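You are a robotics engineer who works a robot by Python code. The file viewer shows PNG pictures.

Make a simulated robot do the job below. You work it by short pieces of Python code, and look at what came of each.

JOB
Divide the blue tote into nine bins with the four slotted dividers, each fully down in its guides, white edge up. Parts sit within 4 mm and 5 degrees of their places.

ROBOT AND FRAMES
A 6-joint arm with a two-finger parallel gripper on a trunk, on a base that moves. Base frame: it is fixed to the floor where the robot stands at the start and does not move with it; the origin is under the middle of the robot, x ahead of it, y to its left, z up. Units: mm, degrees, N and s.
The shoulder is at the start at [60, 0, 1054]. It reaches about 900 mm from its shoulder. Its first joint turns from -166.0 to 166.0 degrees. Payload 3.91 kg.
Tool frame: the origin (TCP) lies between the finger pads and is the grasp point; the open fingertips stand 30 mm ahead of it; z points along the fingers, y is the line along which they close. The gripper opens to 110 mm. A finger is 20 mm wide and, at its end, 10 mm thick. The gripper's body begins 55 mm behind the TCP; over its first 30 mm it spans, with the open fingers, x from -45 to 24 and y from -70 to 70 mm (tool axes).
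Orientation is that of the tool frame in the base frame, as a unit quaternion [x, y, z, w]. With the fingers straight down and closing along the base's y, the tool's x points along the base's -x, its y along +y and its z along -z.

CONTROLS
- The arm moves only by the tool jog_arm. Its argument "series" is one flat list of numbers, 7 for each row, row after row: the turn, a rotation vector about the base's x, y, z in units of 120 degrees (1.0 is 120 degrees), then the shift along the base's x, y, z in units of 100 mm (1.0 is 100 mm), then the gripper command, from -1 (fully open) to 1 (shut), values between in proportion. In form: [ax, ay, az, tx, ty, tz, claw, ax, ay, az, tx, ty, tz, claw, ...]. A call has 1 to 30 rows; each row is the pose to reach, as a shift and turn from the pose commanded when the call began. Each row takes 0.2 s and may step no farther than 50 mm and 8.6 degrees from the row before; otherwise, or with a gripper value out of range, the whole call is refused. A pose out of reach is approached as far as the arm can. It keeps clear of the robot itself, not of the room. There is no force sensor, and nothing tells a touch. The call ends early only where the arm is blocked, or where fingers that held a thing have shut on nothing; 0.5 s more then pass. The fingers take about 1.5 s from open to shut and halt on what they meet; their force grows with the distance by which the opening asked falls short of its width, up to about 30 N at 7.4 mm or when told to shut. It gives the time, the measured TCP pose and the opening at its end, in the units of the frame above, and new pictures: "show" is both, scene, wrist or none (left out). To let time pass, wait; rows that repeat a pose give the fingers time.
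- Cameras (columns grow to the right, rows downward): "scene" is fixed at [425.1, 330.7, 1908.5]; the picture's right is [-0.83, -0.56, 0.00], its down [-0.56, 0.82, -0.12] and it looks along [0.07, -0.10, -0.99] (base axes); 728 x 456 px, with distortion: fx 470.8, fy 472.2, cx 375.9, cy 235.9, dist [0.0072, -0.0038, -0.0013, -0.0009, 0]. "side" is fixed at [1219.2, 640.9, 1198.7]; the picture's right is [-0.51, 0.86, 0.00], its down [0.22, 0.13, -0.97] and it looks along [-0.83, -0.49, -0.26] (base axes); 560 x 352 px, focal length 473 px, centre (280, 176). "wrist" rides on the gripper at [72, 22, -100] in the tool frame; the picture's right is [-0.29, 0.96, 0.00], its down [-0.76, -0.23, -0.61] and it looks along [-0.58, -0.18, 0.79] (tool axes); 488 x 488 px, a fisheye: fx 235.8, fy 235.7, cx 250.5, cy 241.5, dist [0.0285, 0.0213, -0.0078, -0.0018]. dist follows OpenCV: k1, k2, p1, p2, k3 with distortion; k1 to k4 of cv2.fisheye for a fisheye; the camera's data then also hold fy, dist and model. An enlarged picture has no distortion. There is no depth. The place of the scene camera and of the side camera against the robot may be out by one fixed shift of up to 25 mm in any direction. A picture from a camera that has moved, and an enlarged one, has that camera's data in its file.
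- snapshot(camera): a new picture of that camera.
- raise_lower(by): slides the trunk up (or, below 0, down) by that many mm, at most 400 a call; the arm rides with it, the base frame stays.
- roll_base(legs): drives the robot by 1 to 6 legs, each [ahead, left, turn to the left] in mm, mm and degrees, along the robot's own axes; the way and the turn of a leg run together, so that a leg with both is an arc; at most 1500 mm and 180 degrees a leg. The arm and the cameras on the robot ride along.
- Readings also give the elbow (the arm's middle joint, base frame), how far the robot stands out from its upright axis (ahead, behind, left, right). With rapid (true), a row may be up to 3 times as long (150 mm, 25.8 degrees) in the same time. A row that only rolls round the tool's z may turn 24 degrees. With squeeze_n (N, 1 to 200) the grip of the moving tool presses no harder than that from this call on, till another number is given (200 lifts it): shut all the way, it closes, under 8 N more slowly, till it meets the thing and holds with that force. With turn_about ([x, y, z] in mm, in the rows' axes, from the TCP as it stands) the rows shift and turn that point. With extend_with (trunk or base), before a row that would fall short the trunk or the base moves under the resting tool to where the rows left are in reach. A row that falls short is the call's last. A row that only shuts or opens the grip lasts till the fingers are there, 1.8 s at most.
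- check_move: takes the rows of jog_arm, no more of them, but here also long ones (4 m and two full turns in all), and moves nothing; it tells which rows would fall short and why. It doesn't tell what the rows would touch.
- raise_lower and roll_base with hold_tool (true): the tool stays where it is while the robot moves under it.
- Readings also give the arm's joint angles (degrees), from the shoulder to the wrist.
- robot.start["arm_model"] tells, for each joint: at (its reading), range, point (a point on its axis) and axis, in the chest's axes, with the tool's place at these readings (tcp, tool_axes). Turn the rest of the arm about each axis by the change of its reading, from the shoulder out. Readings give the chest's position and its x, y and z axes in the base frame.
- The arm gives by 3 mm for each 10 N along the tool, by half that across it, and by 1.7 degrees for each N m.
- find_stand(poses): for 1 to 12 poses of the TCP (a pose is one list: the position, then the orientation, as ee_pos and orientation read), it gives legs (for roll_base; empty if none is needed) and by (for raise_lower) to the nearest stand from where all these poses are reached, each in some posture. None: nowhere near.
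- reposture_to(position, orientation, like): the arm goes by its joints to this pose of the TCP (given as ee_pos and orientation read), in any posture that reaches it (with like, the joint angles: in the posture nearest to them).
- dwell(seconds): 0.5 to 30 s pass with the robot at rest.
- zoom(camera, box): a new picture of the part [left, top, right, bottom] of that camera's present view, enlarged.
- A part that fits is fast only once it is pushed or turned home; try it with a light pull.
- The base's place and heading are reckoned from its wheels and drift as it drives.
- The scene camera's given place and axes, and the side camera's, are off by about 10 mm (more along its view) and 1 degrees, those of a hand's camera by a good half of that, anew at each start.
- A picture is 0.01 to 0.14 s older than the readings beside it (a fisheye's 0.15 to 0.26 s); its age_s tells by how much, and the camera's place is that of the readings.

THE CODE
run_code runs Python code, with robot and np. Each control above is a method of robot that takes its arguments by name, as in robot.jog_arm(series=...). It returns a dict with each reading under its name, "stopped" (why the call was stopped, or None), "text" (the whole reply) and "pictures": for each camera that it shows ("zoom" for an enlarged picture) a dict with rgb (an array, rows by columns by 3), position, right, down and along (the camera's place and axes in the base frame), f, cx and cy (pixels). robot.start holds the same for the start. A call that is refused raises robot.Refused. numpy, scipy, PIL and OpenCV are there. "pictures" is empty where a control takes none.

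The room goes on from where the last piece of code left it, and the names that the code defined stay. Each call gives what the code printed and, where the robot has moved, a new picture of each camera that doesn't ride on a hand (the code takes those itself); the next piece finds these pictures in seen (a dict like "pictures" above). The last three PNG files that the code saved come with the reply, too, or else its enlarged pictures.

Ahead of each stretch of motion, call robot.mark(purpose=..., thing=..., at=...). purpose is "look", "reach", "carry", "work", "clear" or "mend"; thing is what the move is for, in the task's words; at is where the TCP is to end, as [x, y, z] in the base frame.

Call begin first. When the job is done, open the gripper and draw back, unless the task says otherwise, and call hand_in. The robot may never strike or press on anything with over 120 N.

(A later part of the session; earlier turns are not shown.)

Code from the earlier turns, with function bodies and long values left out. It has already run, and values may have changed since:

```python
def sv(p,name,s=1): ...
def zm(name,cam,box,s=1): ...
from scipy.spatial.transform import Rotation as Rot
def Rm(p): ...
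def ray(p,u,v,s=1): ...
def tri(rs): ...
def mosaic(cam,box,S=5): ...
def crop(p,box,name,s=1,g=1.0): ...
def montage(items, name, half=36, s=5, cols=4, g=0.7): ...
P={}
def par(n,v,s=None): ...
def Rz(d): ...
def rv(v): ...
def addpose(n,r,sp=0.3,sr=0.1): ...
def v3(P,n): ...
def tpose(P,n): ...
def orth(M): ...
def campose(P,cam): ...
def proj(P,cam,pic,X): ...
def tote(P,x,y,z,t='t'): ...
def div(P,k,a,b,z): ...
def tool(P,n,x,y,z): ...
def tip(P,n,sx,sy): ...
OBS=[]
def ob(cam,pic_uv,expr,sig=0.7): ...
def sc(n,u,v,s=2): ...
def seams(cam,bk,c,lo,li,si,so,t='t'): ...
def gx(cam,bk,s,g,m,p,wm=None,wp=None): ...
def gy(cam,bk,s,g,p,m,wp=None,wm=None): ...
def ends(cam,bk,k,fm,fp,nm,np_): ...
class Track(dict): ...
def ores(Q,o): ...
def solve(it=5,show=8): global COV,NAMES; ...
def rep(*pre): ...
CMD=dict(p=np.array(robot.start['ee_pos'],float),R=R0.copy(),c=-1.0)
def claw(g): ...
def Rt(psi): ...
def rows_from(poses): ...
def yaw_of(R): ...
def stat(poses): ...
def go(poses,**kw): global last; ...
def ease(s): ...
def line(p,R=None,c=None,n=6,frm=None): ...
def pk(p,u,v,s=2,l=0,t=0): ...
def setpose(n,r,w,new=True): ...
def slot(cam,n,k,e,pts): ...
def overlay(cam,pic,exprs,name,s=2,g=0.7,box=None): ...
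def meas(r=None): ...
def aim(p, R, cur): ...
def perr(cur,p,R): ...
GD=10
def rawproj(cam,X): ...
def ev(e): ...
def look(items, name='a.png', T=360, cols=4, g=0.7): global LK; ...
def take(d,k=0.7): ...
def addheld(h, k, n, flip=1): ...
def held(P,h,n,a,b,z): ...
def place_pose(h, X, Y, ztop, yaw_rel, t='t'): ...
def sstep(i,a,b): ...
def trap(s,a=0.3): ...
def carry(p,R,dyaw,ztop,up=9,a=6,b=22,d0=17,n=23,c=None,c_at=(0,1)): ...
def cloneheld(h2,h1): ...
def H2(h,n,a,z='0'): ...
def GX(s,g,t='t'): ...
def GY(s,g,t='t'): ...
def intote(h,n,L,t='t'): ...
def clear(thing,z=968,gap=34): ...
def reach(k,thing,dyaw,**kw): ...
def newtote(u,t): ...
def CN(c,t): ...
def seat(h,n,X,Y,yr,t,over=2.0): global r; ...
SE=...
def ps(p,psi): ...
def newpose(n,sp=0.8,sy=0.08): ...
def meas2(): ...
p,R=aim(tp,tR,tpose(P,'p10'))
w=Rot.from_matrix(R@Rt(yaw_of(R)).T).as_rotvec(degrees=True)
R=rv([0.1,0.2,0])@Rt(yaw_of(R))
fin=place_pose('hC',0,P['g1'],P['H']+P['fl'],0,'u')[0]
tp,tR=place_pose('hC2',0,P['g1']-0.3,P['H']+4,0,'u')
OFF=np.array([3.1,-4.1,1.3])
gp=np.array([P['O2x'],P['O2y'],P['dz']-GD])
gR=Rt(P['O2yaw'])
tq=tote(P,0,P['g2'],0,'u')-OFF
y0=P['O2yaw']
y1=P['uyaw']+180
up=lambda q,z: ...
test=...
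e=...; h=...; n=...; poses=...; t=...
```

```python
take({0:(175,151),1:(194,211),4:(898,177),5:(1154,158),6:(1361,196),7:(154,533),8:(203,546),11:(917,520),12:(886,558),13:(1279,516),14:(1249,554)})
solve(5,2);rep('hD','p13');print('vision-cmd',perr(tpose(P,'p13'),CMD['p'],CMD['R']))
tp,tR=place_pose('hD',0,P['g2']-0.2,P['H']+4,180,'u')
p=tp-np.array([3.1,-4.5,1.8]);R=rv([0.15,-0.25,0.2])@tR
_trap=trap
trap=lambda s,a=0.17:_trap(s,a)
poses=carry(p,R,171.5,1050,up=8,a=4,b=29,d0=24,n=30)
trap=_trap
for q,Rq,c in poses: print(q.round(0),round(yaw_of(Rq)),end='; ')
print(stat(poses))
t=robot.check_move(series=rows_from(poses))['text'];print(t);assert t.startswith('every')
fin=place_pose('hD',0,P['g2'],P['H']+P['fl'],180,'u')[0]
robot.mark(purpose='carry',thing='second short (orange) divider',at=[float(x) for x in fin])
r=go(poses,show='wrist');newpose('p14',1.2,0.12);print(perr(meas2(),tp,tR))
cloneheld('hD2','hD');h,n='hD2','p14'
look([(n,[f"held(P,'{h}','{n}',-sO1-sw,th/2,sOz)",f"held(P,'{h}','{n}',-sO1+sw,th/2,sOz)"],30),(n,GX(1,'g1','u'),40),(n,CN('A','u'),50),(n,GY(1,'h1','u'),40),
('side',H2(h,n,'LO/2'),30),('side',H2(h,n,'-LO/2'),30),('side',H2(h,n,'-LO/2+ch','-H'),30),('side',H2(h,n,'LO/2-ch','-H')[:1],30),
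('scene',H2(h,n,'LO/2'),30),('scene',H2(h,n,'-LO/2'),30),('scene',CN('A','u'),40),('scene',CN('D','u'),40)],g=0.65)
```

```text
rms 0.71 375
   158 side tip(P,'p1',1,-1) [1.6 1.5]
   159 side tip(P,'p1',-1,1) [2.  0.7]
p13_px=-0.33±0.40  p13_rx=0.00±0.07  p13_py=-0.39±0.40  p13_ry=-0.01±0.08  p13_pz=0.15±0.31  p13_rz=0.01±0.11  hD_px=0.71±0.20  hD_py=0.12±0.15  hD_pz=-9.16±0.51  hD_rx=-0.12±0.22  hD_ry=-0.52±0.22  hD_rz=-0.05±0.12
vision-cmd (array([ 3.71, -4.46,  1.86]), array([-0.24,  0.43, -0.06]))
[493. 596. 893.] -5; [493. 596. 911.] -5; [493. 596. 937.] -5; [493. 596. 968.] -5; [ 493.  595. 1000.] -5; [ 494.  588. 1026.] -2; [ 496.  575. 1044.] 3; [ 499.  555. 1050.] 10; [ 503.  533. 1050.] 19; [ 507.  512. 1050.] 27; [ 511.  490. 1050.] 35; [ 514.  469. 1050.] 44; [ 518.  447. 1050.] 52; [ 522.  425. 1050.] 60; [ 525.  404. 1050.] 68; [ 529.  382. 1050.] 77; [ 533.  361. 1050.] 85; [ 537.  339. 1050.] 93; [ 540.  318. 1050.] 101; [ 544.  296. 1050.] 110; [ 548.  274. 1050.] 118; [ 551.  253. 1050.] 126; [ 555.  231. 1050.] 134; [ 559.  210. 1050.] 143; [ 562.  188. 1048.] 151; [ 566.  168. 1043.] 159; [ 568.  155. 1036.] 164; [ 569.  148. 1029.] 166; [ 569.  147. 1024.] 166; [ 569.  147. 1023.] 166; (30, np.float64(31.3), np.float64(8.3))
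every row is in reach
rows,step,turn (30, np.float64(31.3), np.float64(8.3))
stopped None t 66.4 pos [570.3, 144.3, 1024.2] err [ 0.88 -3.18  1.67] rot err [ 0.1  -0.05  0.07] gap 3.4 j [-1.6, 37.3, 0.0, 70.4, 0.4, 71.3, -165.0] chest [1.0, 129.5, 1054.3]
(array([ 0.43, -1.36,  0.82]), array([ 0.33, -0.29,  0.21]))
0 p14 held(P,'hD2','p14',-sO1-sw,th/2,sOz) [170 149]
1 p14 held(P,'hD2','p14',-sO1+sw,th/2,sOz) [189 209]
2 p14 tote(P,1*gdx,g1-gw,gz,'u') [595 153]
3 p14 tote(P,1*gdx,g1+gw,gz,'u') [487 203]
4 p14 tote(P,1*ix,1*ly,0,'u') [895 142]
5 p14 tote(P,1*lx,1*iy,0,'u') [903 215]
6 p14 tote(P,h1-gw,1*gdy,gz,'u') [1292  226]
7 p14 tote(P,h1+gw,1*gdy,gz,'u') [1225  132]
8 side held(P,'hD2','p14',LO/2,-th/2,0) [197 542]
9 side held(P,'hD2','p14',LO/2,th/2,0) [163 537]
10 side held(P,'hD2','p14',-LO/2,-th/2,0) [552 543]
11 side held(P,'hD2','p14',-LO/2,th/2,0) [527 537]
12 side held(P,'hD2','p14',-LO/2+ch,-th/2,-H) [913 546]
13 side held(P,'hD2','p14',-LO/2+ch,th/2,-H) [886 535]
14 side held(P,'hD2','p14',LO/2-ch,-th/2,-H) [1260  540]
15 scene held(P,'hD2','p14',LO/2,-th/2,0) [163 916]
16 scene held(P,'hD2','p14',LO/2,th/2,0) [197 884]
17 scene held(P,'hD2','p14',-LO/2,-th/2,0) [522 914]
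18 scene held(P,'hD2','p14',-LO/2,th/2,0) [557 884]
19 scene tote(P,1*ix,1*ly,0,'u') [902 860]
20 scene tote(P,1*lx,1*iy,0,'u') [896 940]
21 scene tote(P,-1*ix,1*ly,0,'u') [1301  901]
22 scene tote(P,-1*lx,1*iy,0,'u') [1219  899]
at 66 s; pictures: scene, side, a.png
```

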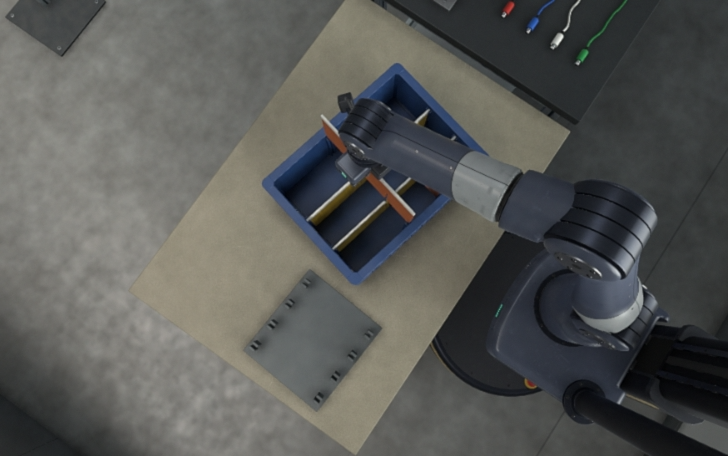

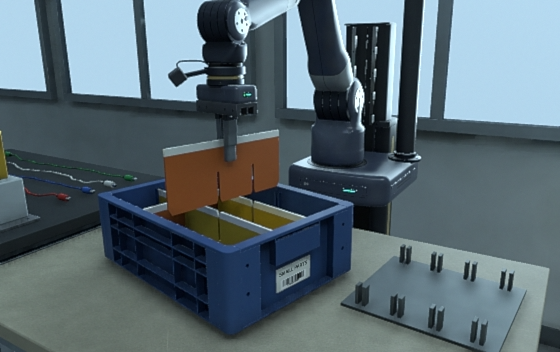

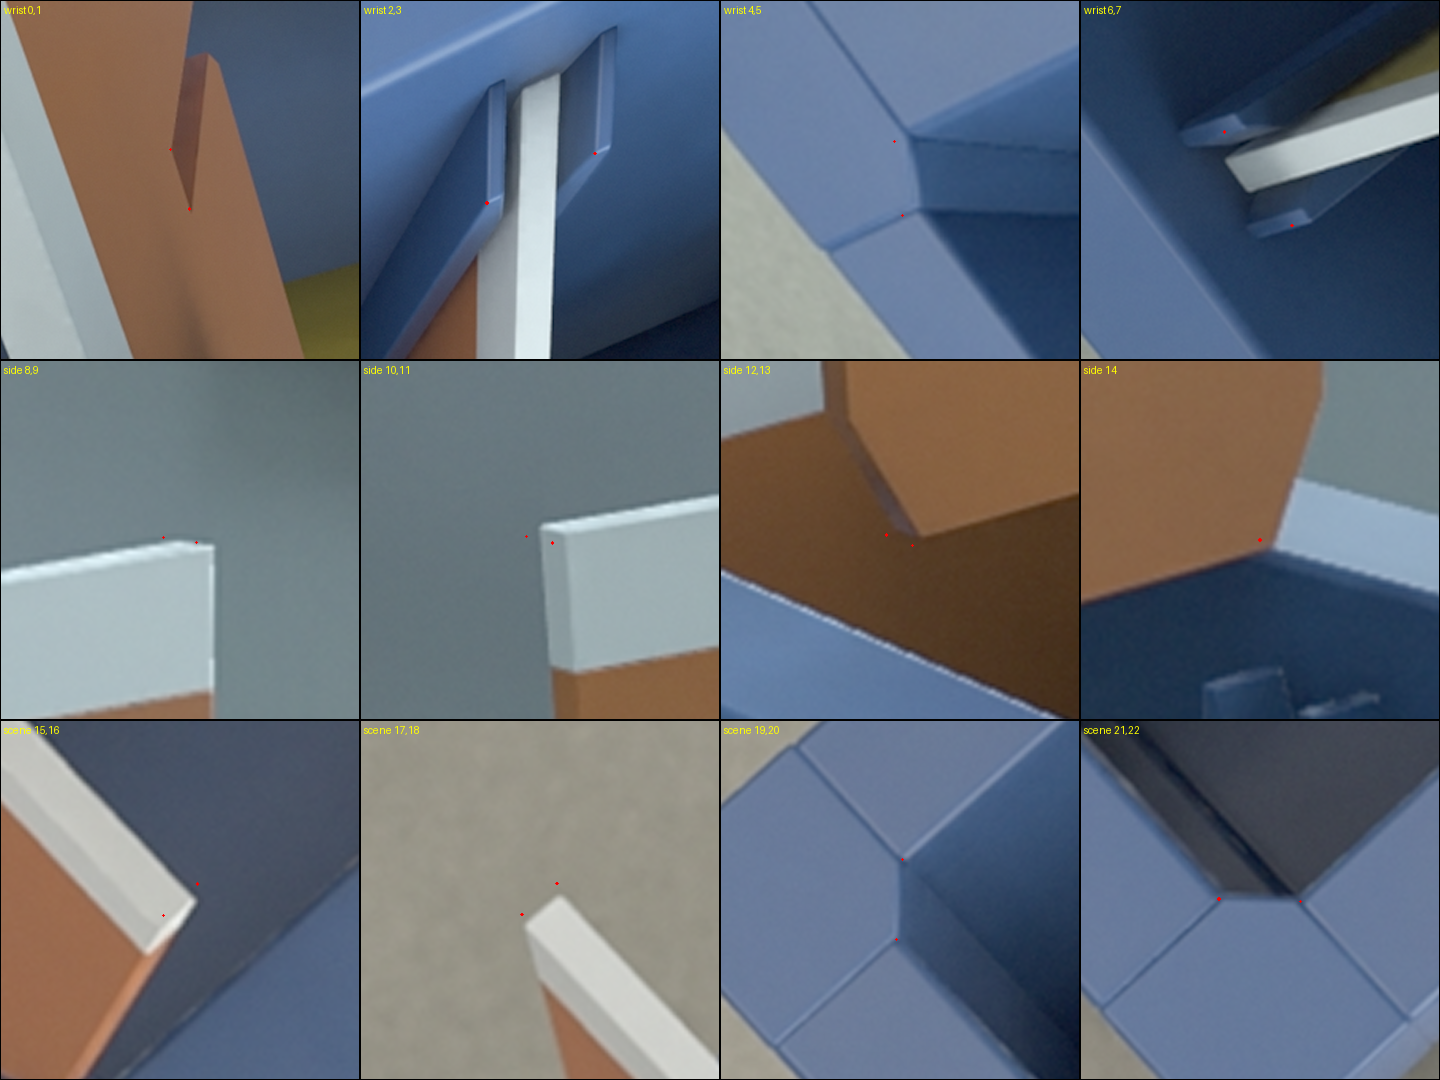

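```python
take({0:(171,150),1:(191,210),2:(494,198),3:(602,149),4:(912,135),5:(920,208),6:(1240,123),7:(1305,217),8:(214,547),9:(179,542),10:(565,531),11:(540,525),12:(924,537),14:(1273,548),15:(162,932),16:(197,901),17:(524,926),18:(560,895)})
solve(5,2);rep('hD2');intote('hD2','p14',P['LO'],'u');rep('g2')
tp,tR=place_pose('hD2',0,P['g2']-0.2,P['H']+4,180,'u');e=perr(tpose(P,'p14'),tp,tR);print(e,'vision-cmd',perr(tpose(P,'p14'),CMD['p'],CMD['R']))
```

```text
rms 4.74 393
   377 p14 tote(P,1*gdx,g1-gw,gz,'u') [109.8 -48.2]
   378 p14 tote(P,1*gdx,g1+gw,gz,'u') [-105.1   49.7]
hD2_px=0.38±0.18  hD2_rx=-0.04±0.13  hD2_py=0.21±0.17  hD2_ry=-0.36±0.08  hD2_pz=-8.77±0.25  hD2_rz=0.04±0.09
top+ [-128.87   24.03  115.94]  top- [128.43  24.69 118.2 ]  bot+ [-127.89   25.17    3.99]  bot- [129.41  25.82   6.24]  
g2=24.97±0.10
(array([-0.21, -0.28,  1.11]), array([ 0.45, -0.62,  0.15])) vision-cmd (array([ 3.19, -4.87,  3.36]), array([ 0.25, -0.19,  0.05]))
at 66 s; pictures: none, as the robot has not moved
```

```python
a,b=OBS[377],OBS[378]
OBS[377]=a[:2]+(b[2],)+a[3:];OBS[378]=b[:2]+(a[2],)+b[3:]
solve(5,2);intote('hD2','p14',P['LO'],'u')
tp,tR=place_pose('hD2',0,P['g2']-0.2,P['H']-8,180,'u')
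p,R=aim(tp,tR,tpose(P,'p14'))
r=go(line(p,R,n=4),show='wrist');newpose('p15',1.2,0.12);print(perr(meas2(),tp,tR))
h,n='hD2','p15'
look([(n,GX(1,'g1','u'),40),(n,CN('A','u'),50),('side',H2(h,n,'LO/2'),30),('side',H2(h,n,'-LO/2'),30),('side',H2(h,n,'-LO/2+ch','-H'),30),('side',H2(h,n,'LO/2-ch','-H')[:1],30),
('scene',H2(h,n,'LO/2'),30),('scene',H2(h,n,'-LO/2'),30)],g=0.65)
```

```text
rms 3.34 393
   382 p14 tote(P,h1+gw,1*gdy,gz,'u') [-66.6 -94.4]
   381 p14 tote(P,h1-gw,1*gdy,gz,'u') [64.8 92.7]
top+ [-128.89   24.    115.95]  top- [128.4   24.65 118.19]  bot+ [-127.92   25.11    3.99]  bot- [129.37  25.76   6.23]  
rows,step,turn (4, np.float64(4.6), np.float64(0.3))
stopped None t 67.6 pos [571.3, 146.7, 1010.7] err [ 1.62 -1.09  1.28] rot err [ 0.36 -0.18  0.1 ] gap 3.4 j [-1.8, 38.4, 0.0, 71.1, 0.1, 70.0, -164.6] chest [1.0, 129.5, 1054.3]
(array([ 0.51,  0.49, -0.83]), array([-0.03, -0.05,  0.14]))
0 p15 tote(P,1*gdx,g1-gw,gz,'u') [235 153]
1 p15 tote(P,1*gdx,g1+gw,gz,'u') [127 204]
2 p15 tote(P,1*ix,1*ly,0,'u') [533 142]
3 p15 tote(P,1*lx,1*iy,0,'u') [545 216]
4 side held(P,'hD2','p15',LO/2,-th/2,0) [917 183]
5 side held(P,'hD2','p15',LO/2,th/2,0) [883 177]
6 side held(P,'hD2','p15',-LO/2,-th/2,0) [1273  184]
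7 side held(P,'hD2','p15',-LO/2,th/2,0) [1247  176]
8 side held(P,'hD2','p15',-LO/2+ch,-th/2,-H) [193 546]
9 side held(P,'hD2','p15',-LO/2+ch,th/2,-H) [167 534]
10 side held(P,'hD2','p15',LO/2-ch,-th/2,-H) [540 540]
11 scene held(P,'hD2','p15',LO/2,-th/2,0) [883 556]
12 scene held(P,'hD2','p15',LO/2,th/2,0) [918 524]
13 scene held(P,'hD2','p15',-LO/2,-th/2,0) [1242  554]
14 scene held(P,'hD2','p15',-LO/2,th/2,0) [1277  523]
at 68 s; pictures: scene, side, a.png
```

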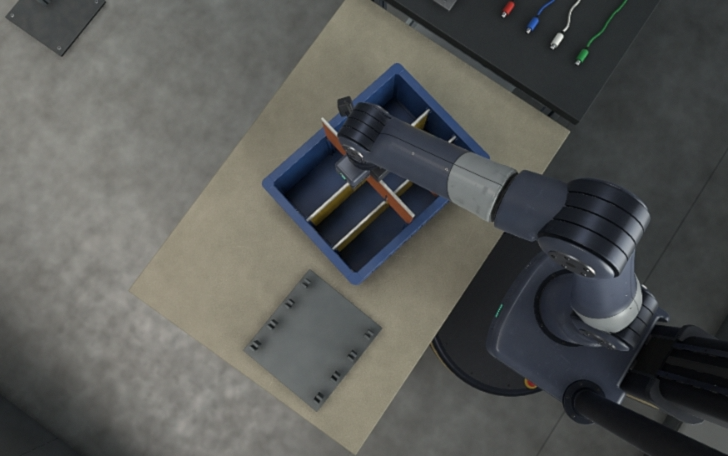

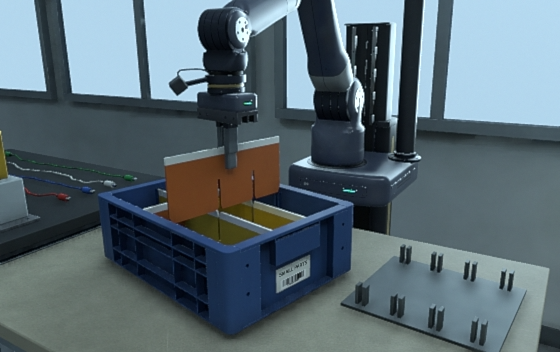

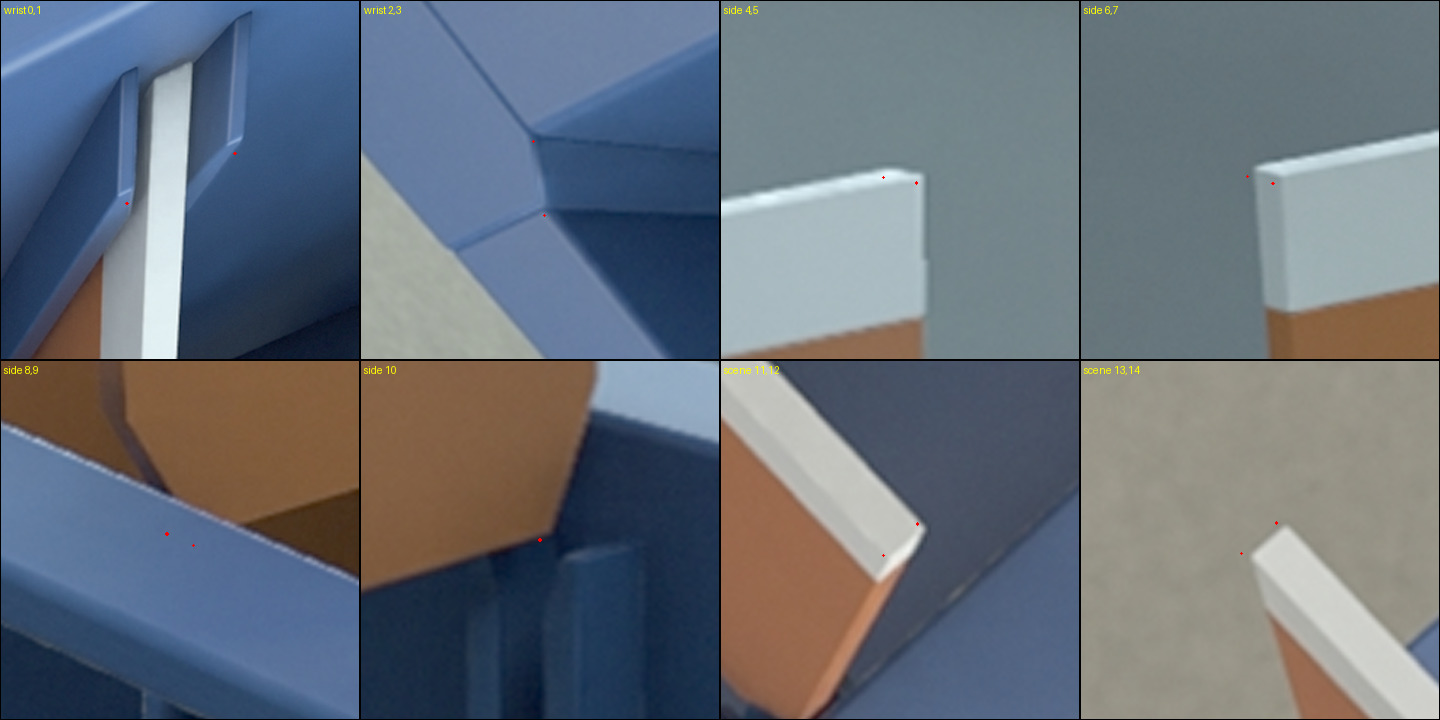

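```python
a,b=OBS[381],OBS[382]
OBS[381]=a[:2]+(b[2],)+a[3:];OBS[382]=b[:2]+(a[2],)+b[3:]
take({0:(234,141),1:(125,191),2:(536,134),3:(548,208),4:(924,175),5:(890,169),6:(1281,174),7:(1255,167),10:(551,533),11:(892,561),12:(927,529),13:(1251,556),14:(1286,525)})
solve(5,2);intote('hD2','p15',P['LO'],'u')
tp,tR=place_pose('hD2',0,P['g2']-0.2,P['H']-8,180,'u');e=perr(tpose(P,'p15'),tp,tR);print(e)
if np.abs(e[0][:2]).max()<1.3 and np.abs(e[1]).max()<0.4:
    seat('hD2','p15',0,P['g2']-0.1,180,'u',2.5);newpose('p16');n='p16'
    look([('side',SE('-LO/2','g2','x'),30),('side',SE('h2','g2','x'),30),('side',SE('h1','g2','x'),30),('side',SE('90','g2','x'),30),
    ('scene',SE('LO/2','g2','x'),40),('scene',SE('-LO/2','g2','x'),40),('scene',SE('h2','g2','x'),40),('scene',CN('A','u'),40)],g=0.75)
```

```text
rms 0.7 406
   158 side tip(P,'p1',1,-1) [1.6 1.5]
   159 side tip(P,'p1',-1,1) [2.1 0.7]
top+ [-129.21   25.03  103.58]  top- [128.1   25.47 103.93]  bot+ [-129.06   25.34   -8.39]  bot- [128.26  25.78  -8.05]  
(array([-0.42,  0.6 , -0.22]), array([ 0.14, -0.11,  0.1 ]))
rows,step,turn (15, np.float64(12.4), np.float64(0.1))
stopped None t 70.8 pos [571.3, 146.4, 896.5] err [ 1.19 -0.89  5.58] rot err [ 0.34 -0.13 -0.15] gap 3.4 j [-1.8, 48.5, 0.0, 76.4, -0.1, 54.8, -164.3] chest [0.6, 129.6, 1054.5]
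(array([0.66, 1.89, 2.09]), array([ 0.05, -0.05, -0.1 ]))
0 side tote(P,-LO/2,g2+-1*th/2,fl+H,'u') [163 175]
1 side tote(P,-LO/2,g2+1*th/2,fl+H,'u') [197 185]
2 side tote(P,h2,g2+-1*th/2,fl+H,'u') [524 175]
3 side tote(P,h2,g2+1*th/2,fl+H,'u') [556 185]
4 side tote(P,h1,g2+-1*th/2,fl+H,'u') [885 175]
5 side tote(P,h1,g2+1*th/2,fl+H,'u') [915 185]
6 side tote(P,90,g2+-1*th/2,fl+H,'u') [1246  174]
7 side tote(P,90,g2+1*th/2,fl+H,'u') [1274  186]
8 scene tote(P,LO/2,g2+-1*th/2,fl+H,'u') [193 528]
9 scene tote(P,LO/2,g2+1*th/2,fl+H,'u') [166 551]
10 scene tote(P,-LO/2,g2+-1*th/2,fl+H,'u') [553 528]
11 scene tote(P,-LO/2,g2+1*th/2,fl+H,'u') [527 552]
12 scene tote(P,h2,g2+-1*th/2,fl+H,'u') [913 528]
13 scene tote(P,h2,g2+1*th/2,fl+H,'u') [887 551]
14 scene tote(P,1*ix,1*ly,0,'u') [1262  500]
15 scene tote(P,1*lx,1*iy,0,'u') [1256  580]
at 71 s; pictures: scene, side, a.png
```

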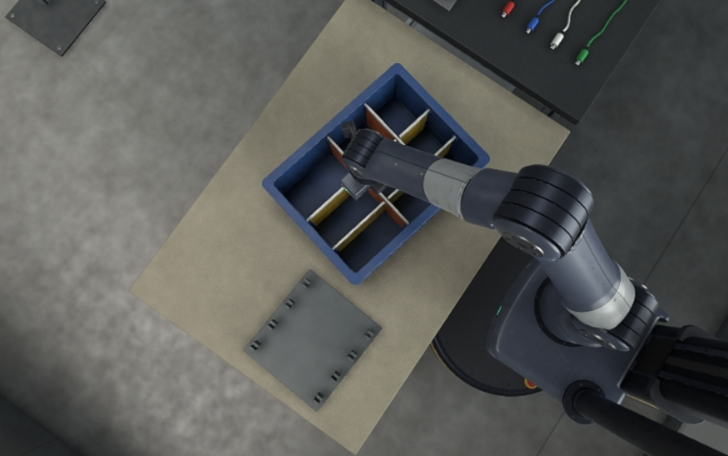

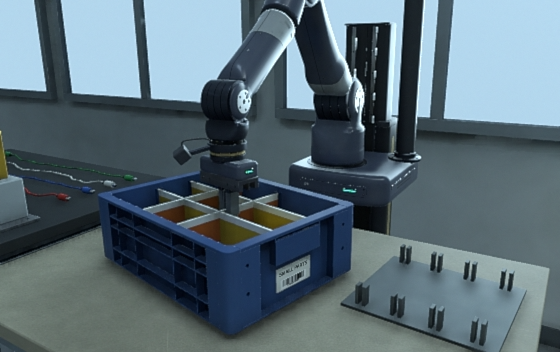

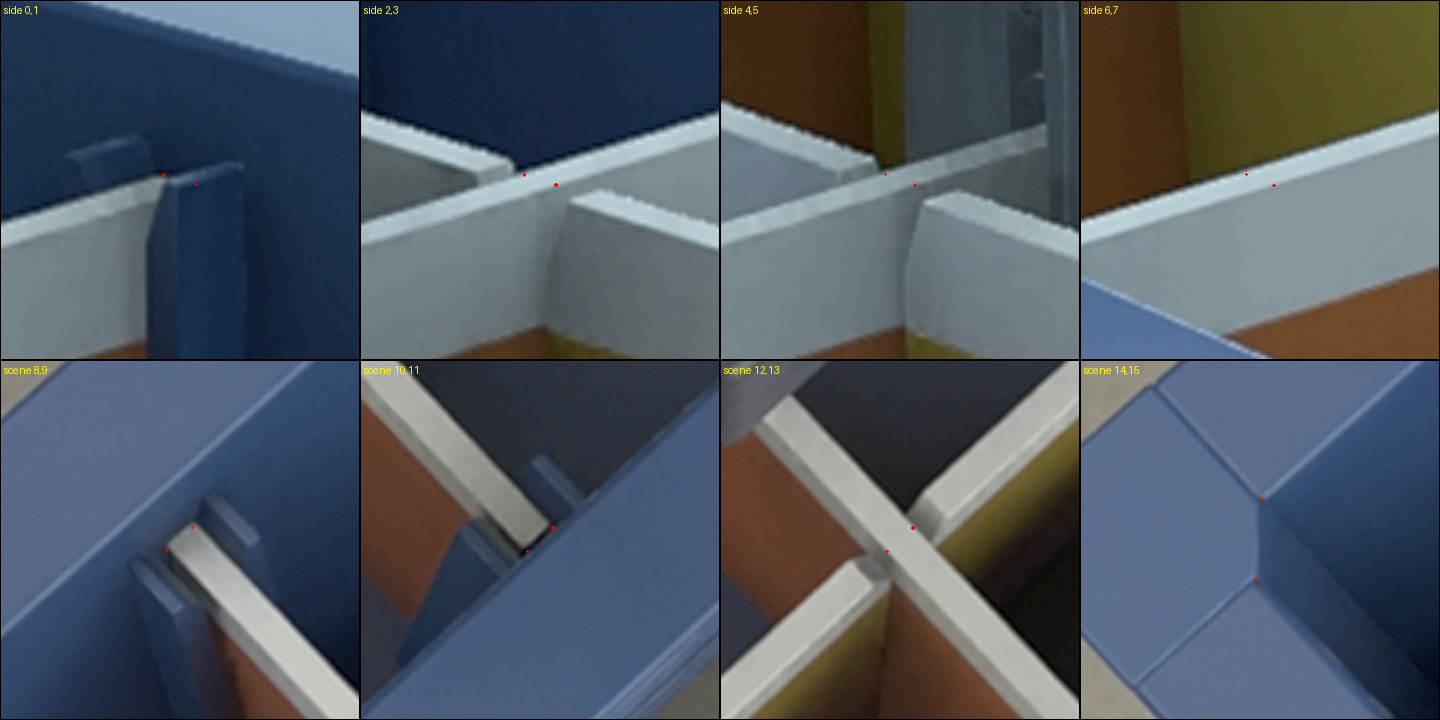

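```python
p=CMD['p'].copy();p[2]=1090
robot.mark(purpose='clear',thing='second short (orange) divider',at=[float(x) for x in p+OFF])
c=claw(34)
ln=line(p,n=9,frm=(CMD['p'],CMD['R'],c))
ln=[(q,Rq,c+(-1-c)*min(1,max(0,(i-2)/5))) for i,(q,Rq,_) in enumerate(ln)]
r=go([(CMD['p'],CMD['R'],c)]+ln,show='wrist')
import io,contextlib
with contextlib.redirect_stdout(io.StringIO()):
    look([('scene',SE(X,Y,'y'),40) for X in ('h1','h2') for Y in ('LY/2',)]+[('side',SE(X,'-LY/2','y'),30) for X in ('h1','h2')]+[('side',SE('-LO/2',g,'x'),30) for g in ('g1','g2')]+[('side',SE(X,'120','y'),30) for X in ('h1','h2')]+[('side',SE(X,g,'x'),30) for X in ('h1','h2') for g in ('g1','g2')],g=0.7)
zm('fin','side',[90,150,370,340],2)
sv(r['pictures']['wrist'],'w.png',2)
```

```text
rows,step,turn (10, np.float64(34.6), np.float64(0.0))
stopped None t 73.8 pos [572.1, 146.0, 1093.3] err [ 1.99 -1.29  3.3 ] rot err [ 0.03  0.14 -0.15] gap 110.2 j [-1.9, 34.6, 0.0, 62.7, -0.3, 82.7, -164.3] chest [0.9, 129.5, 1054.3]
fin (352, 560, 3) 875.7 372.6 48.2
at 74 s; pictures: scene, side, a.png, fin.png, w.png
```

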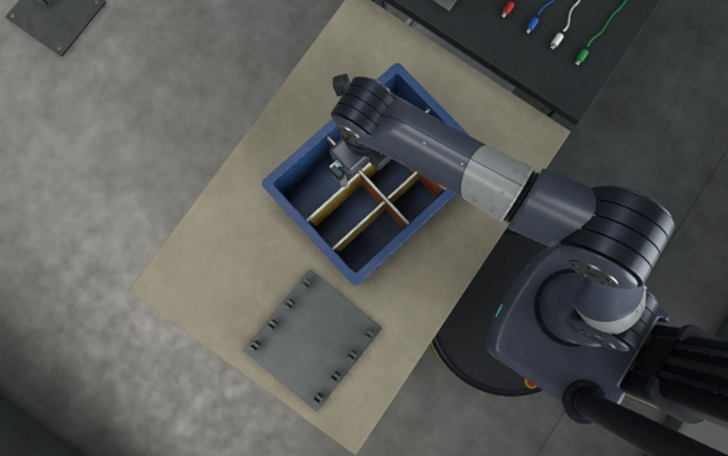

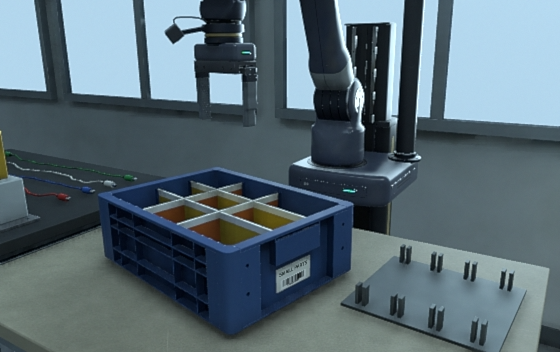

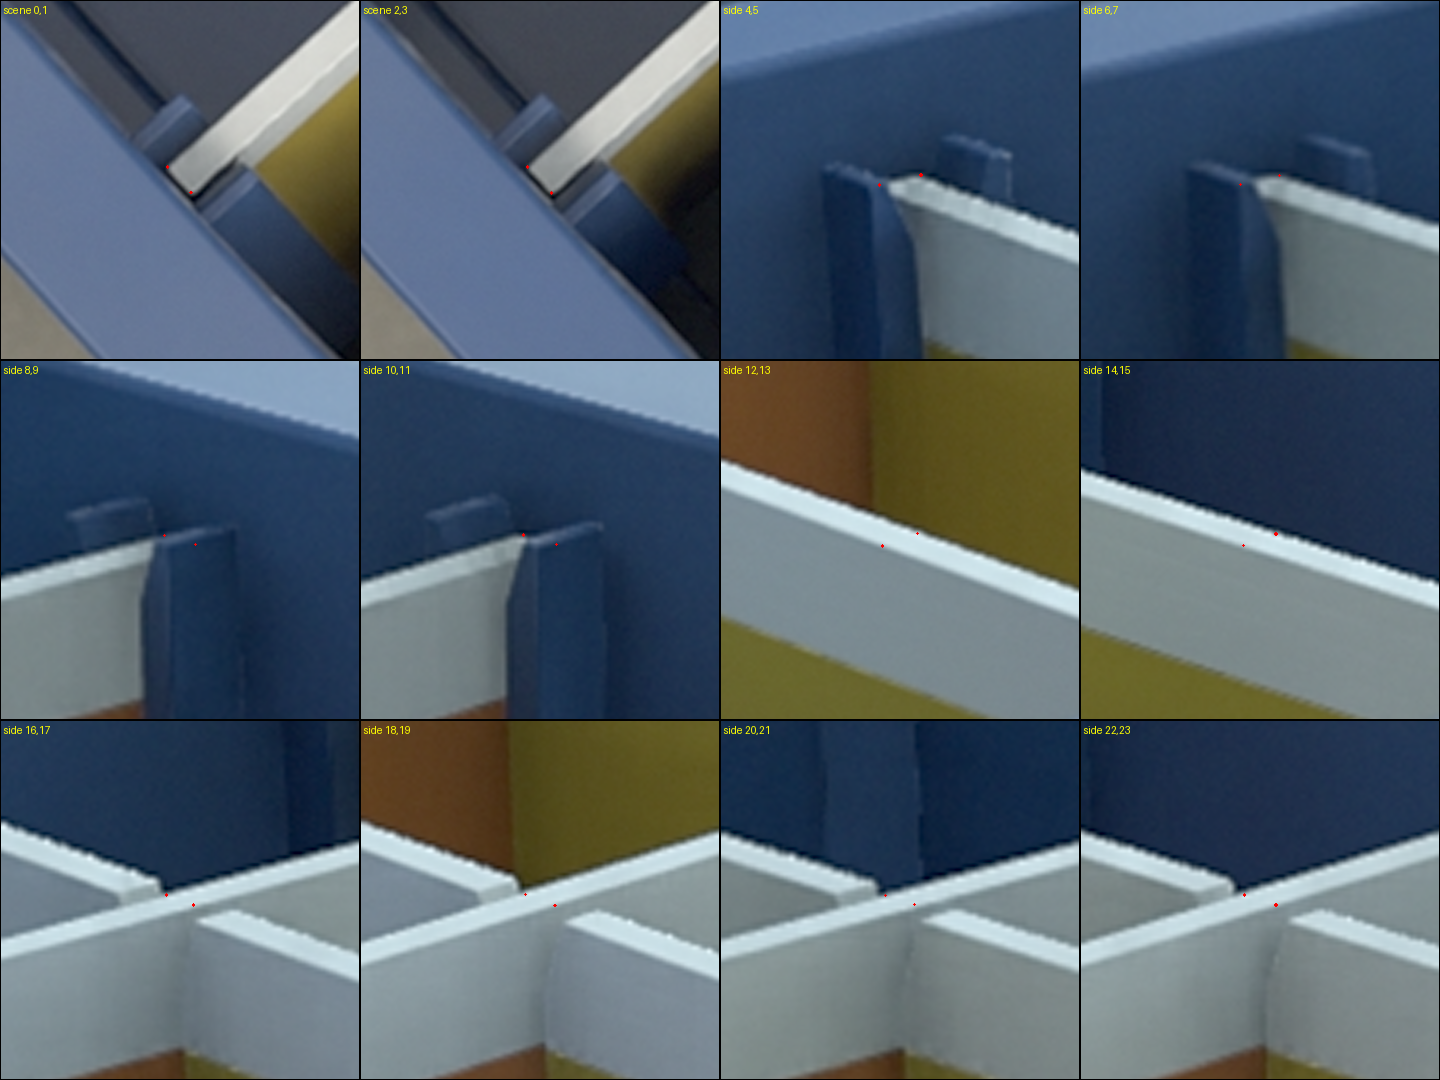

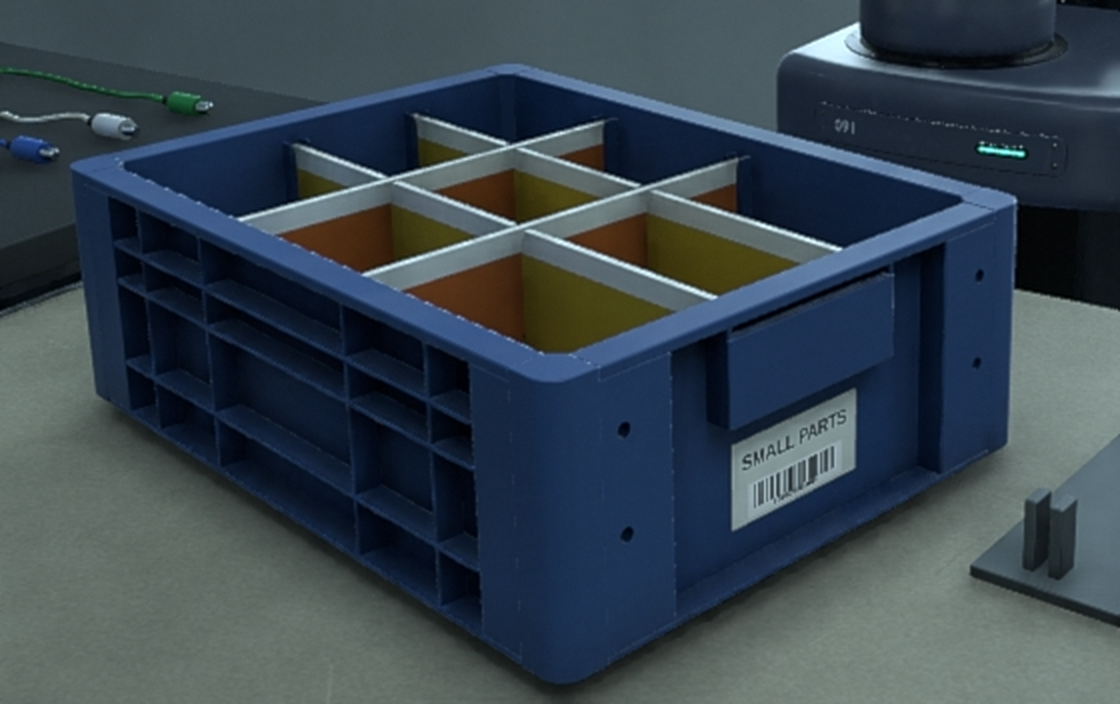

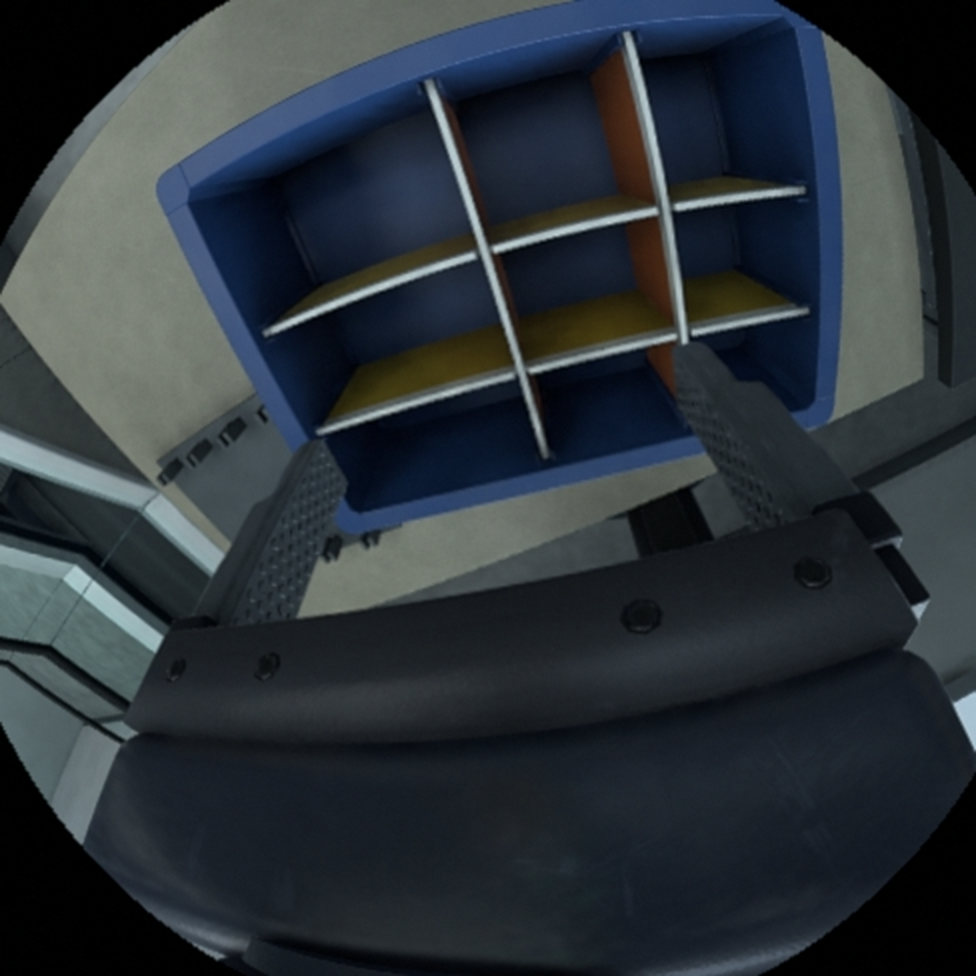

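Request:
hand_in()

```text
Handed in.
```

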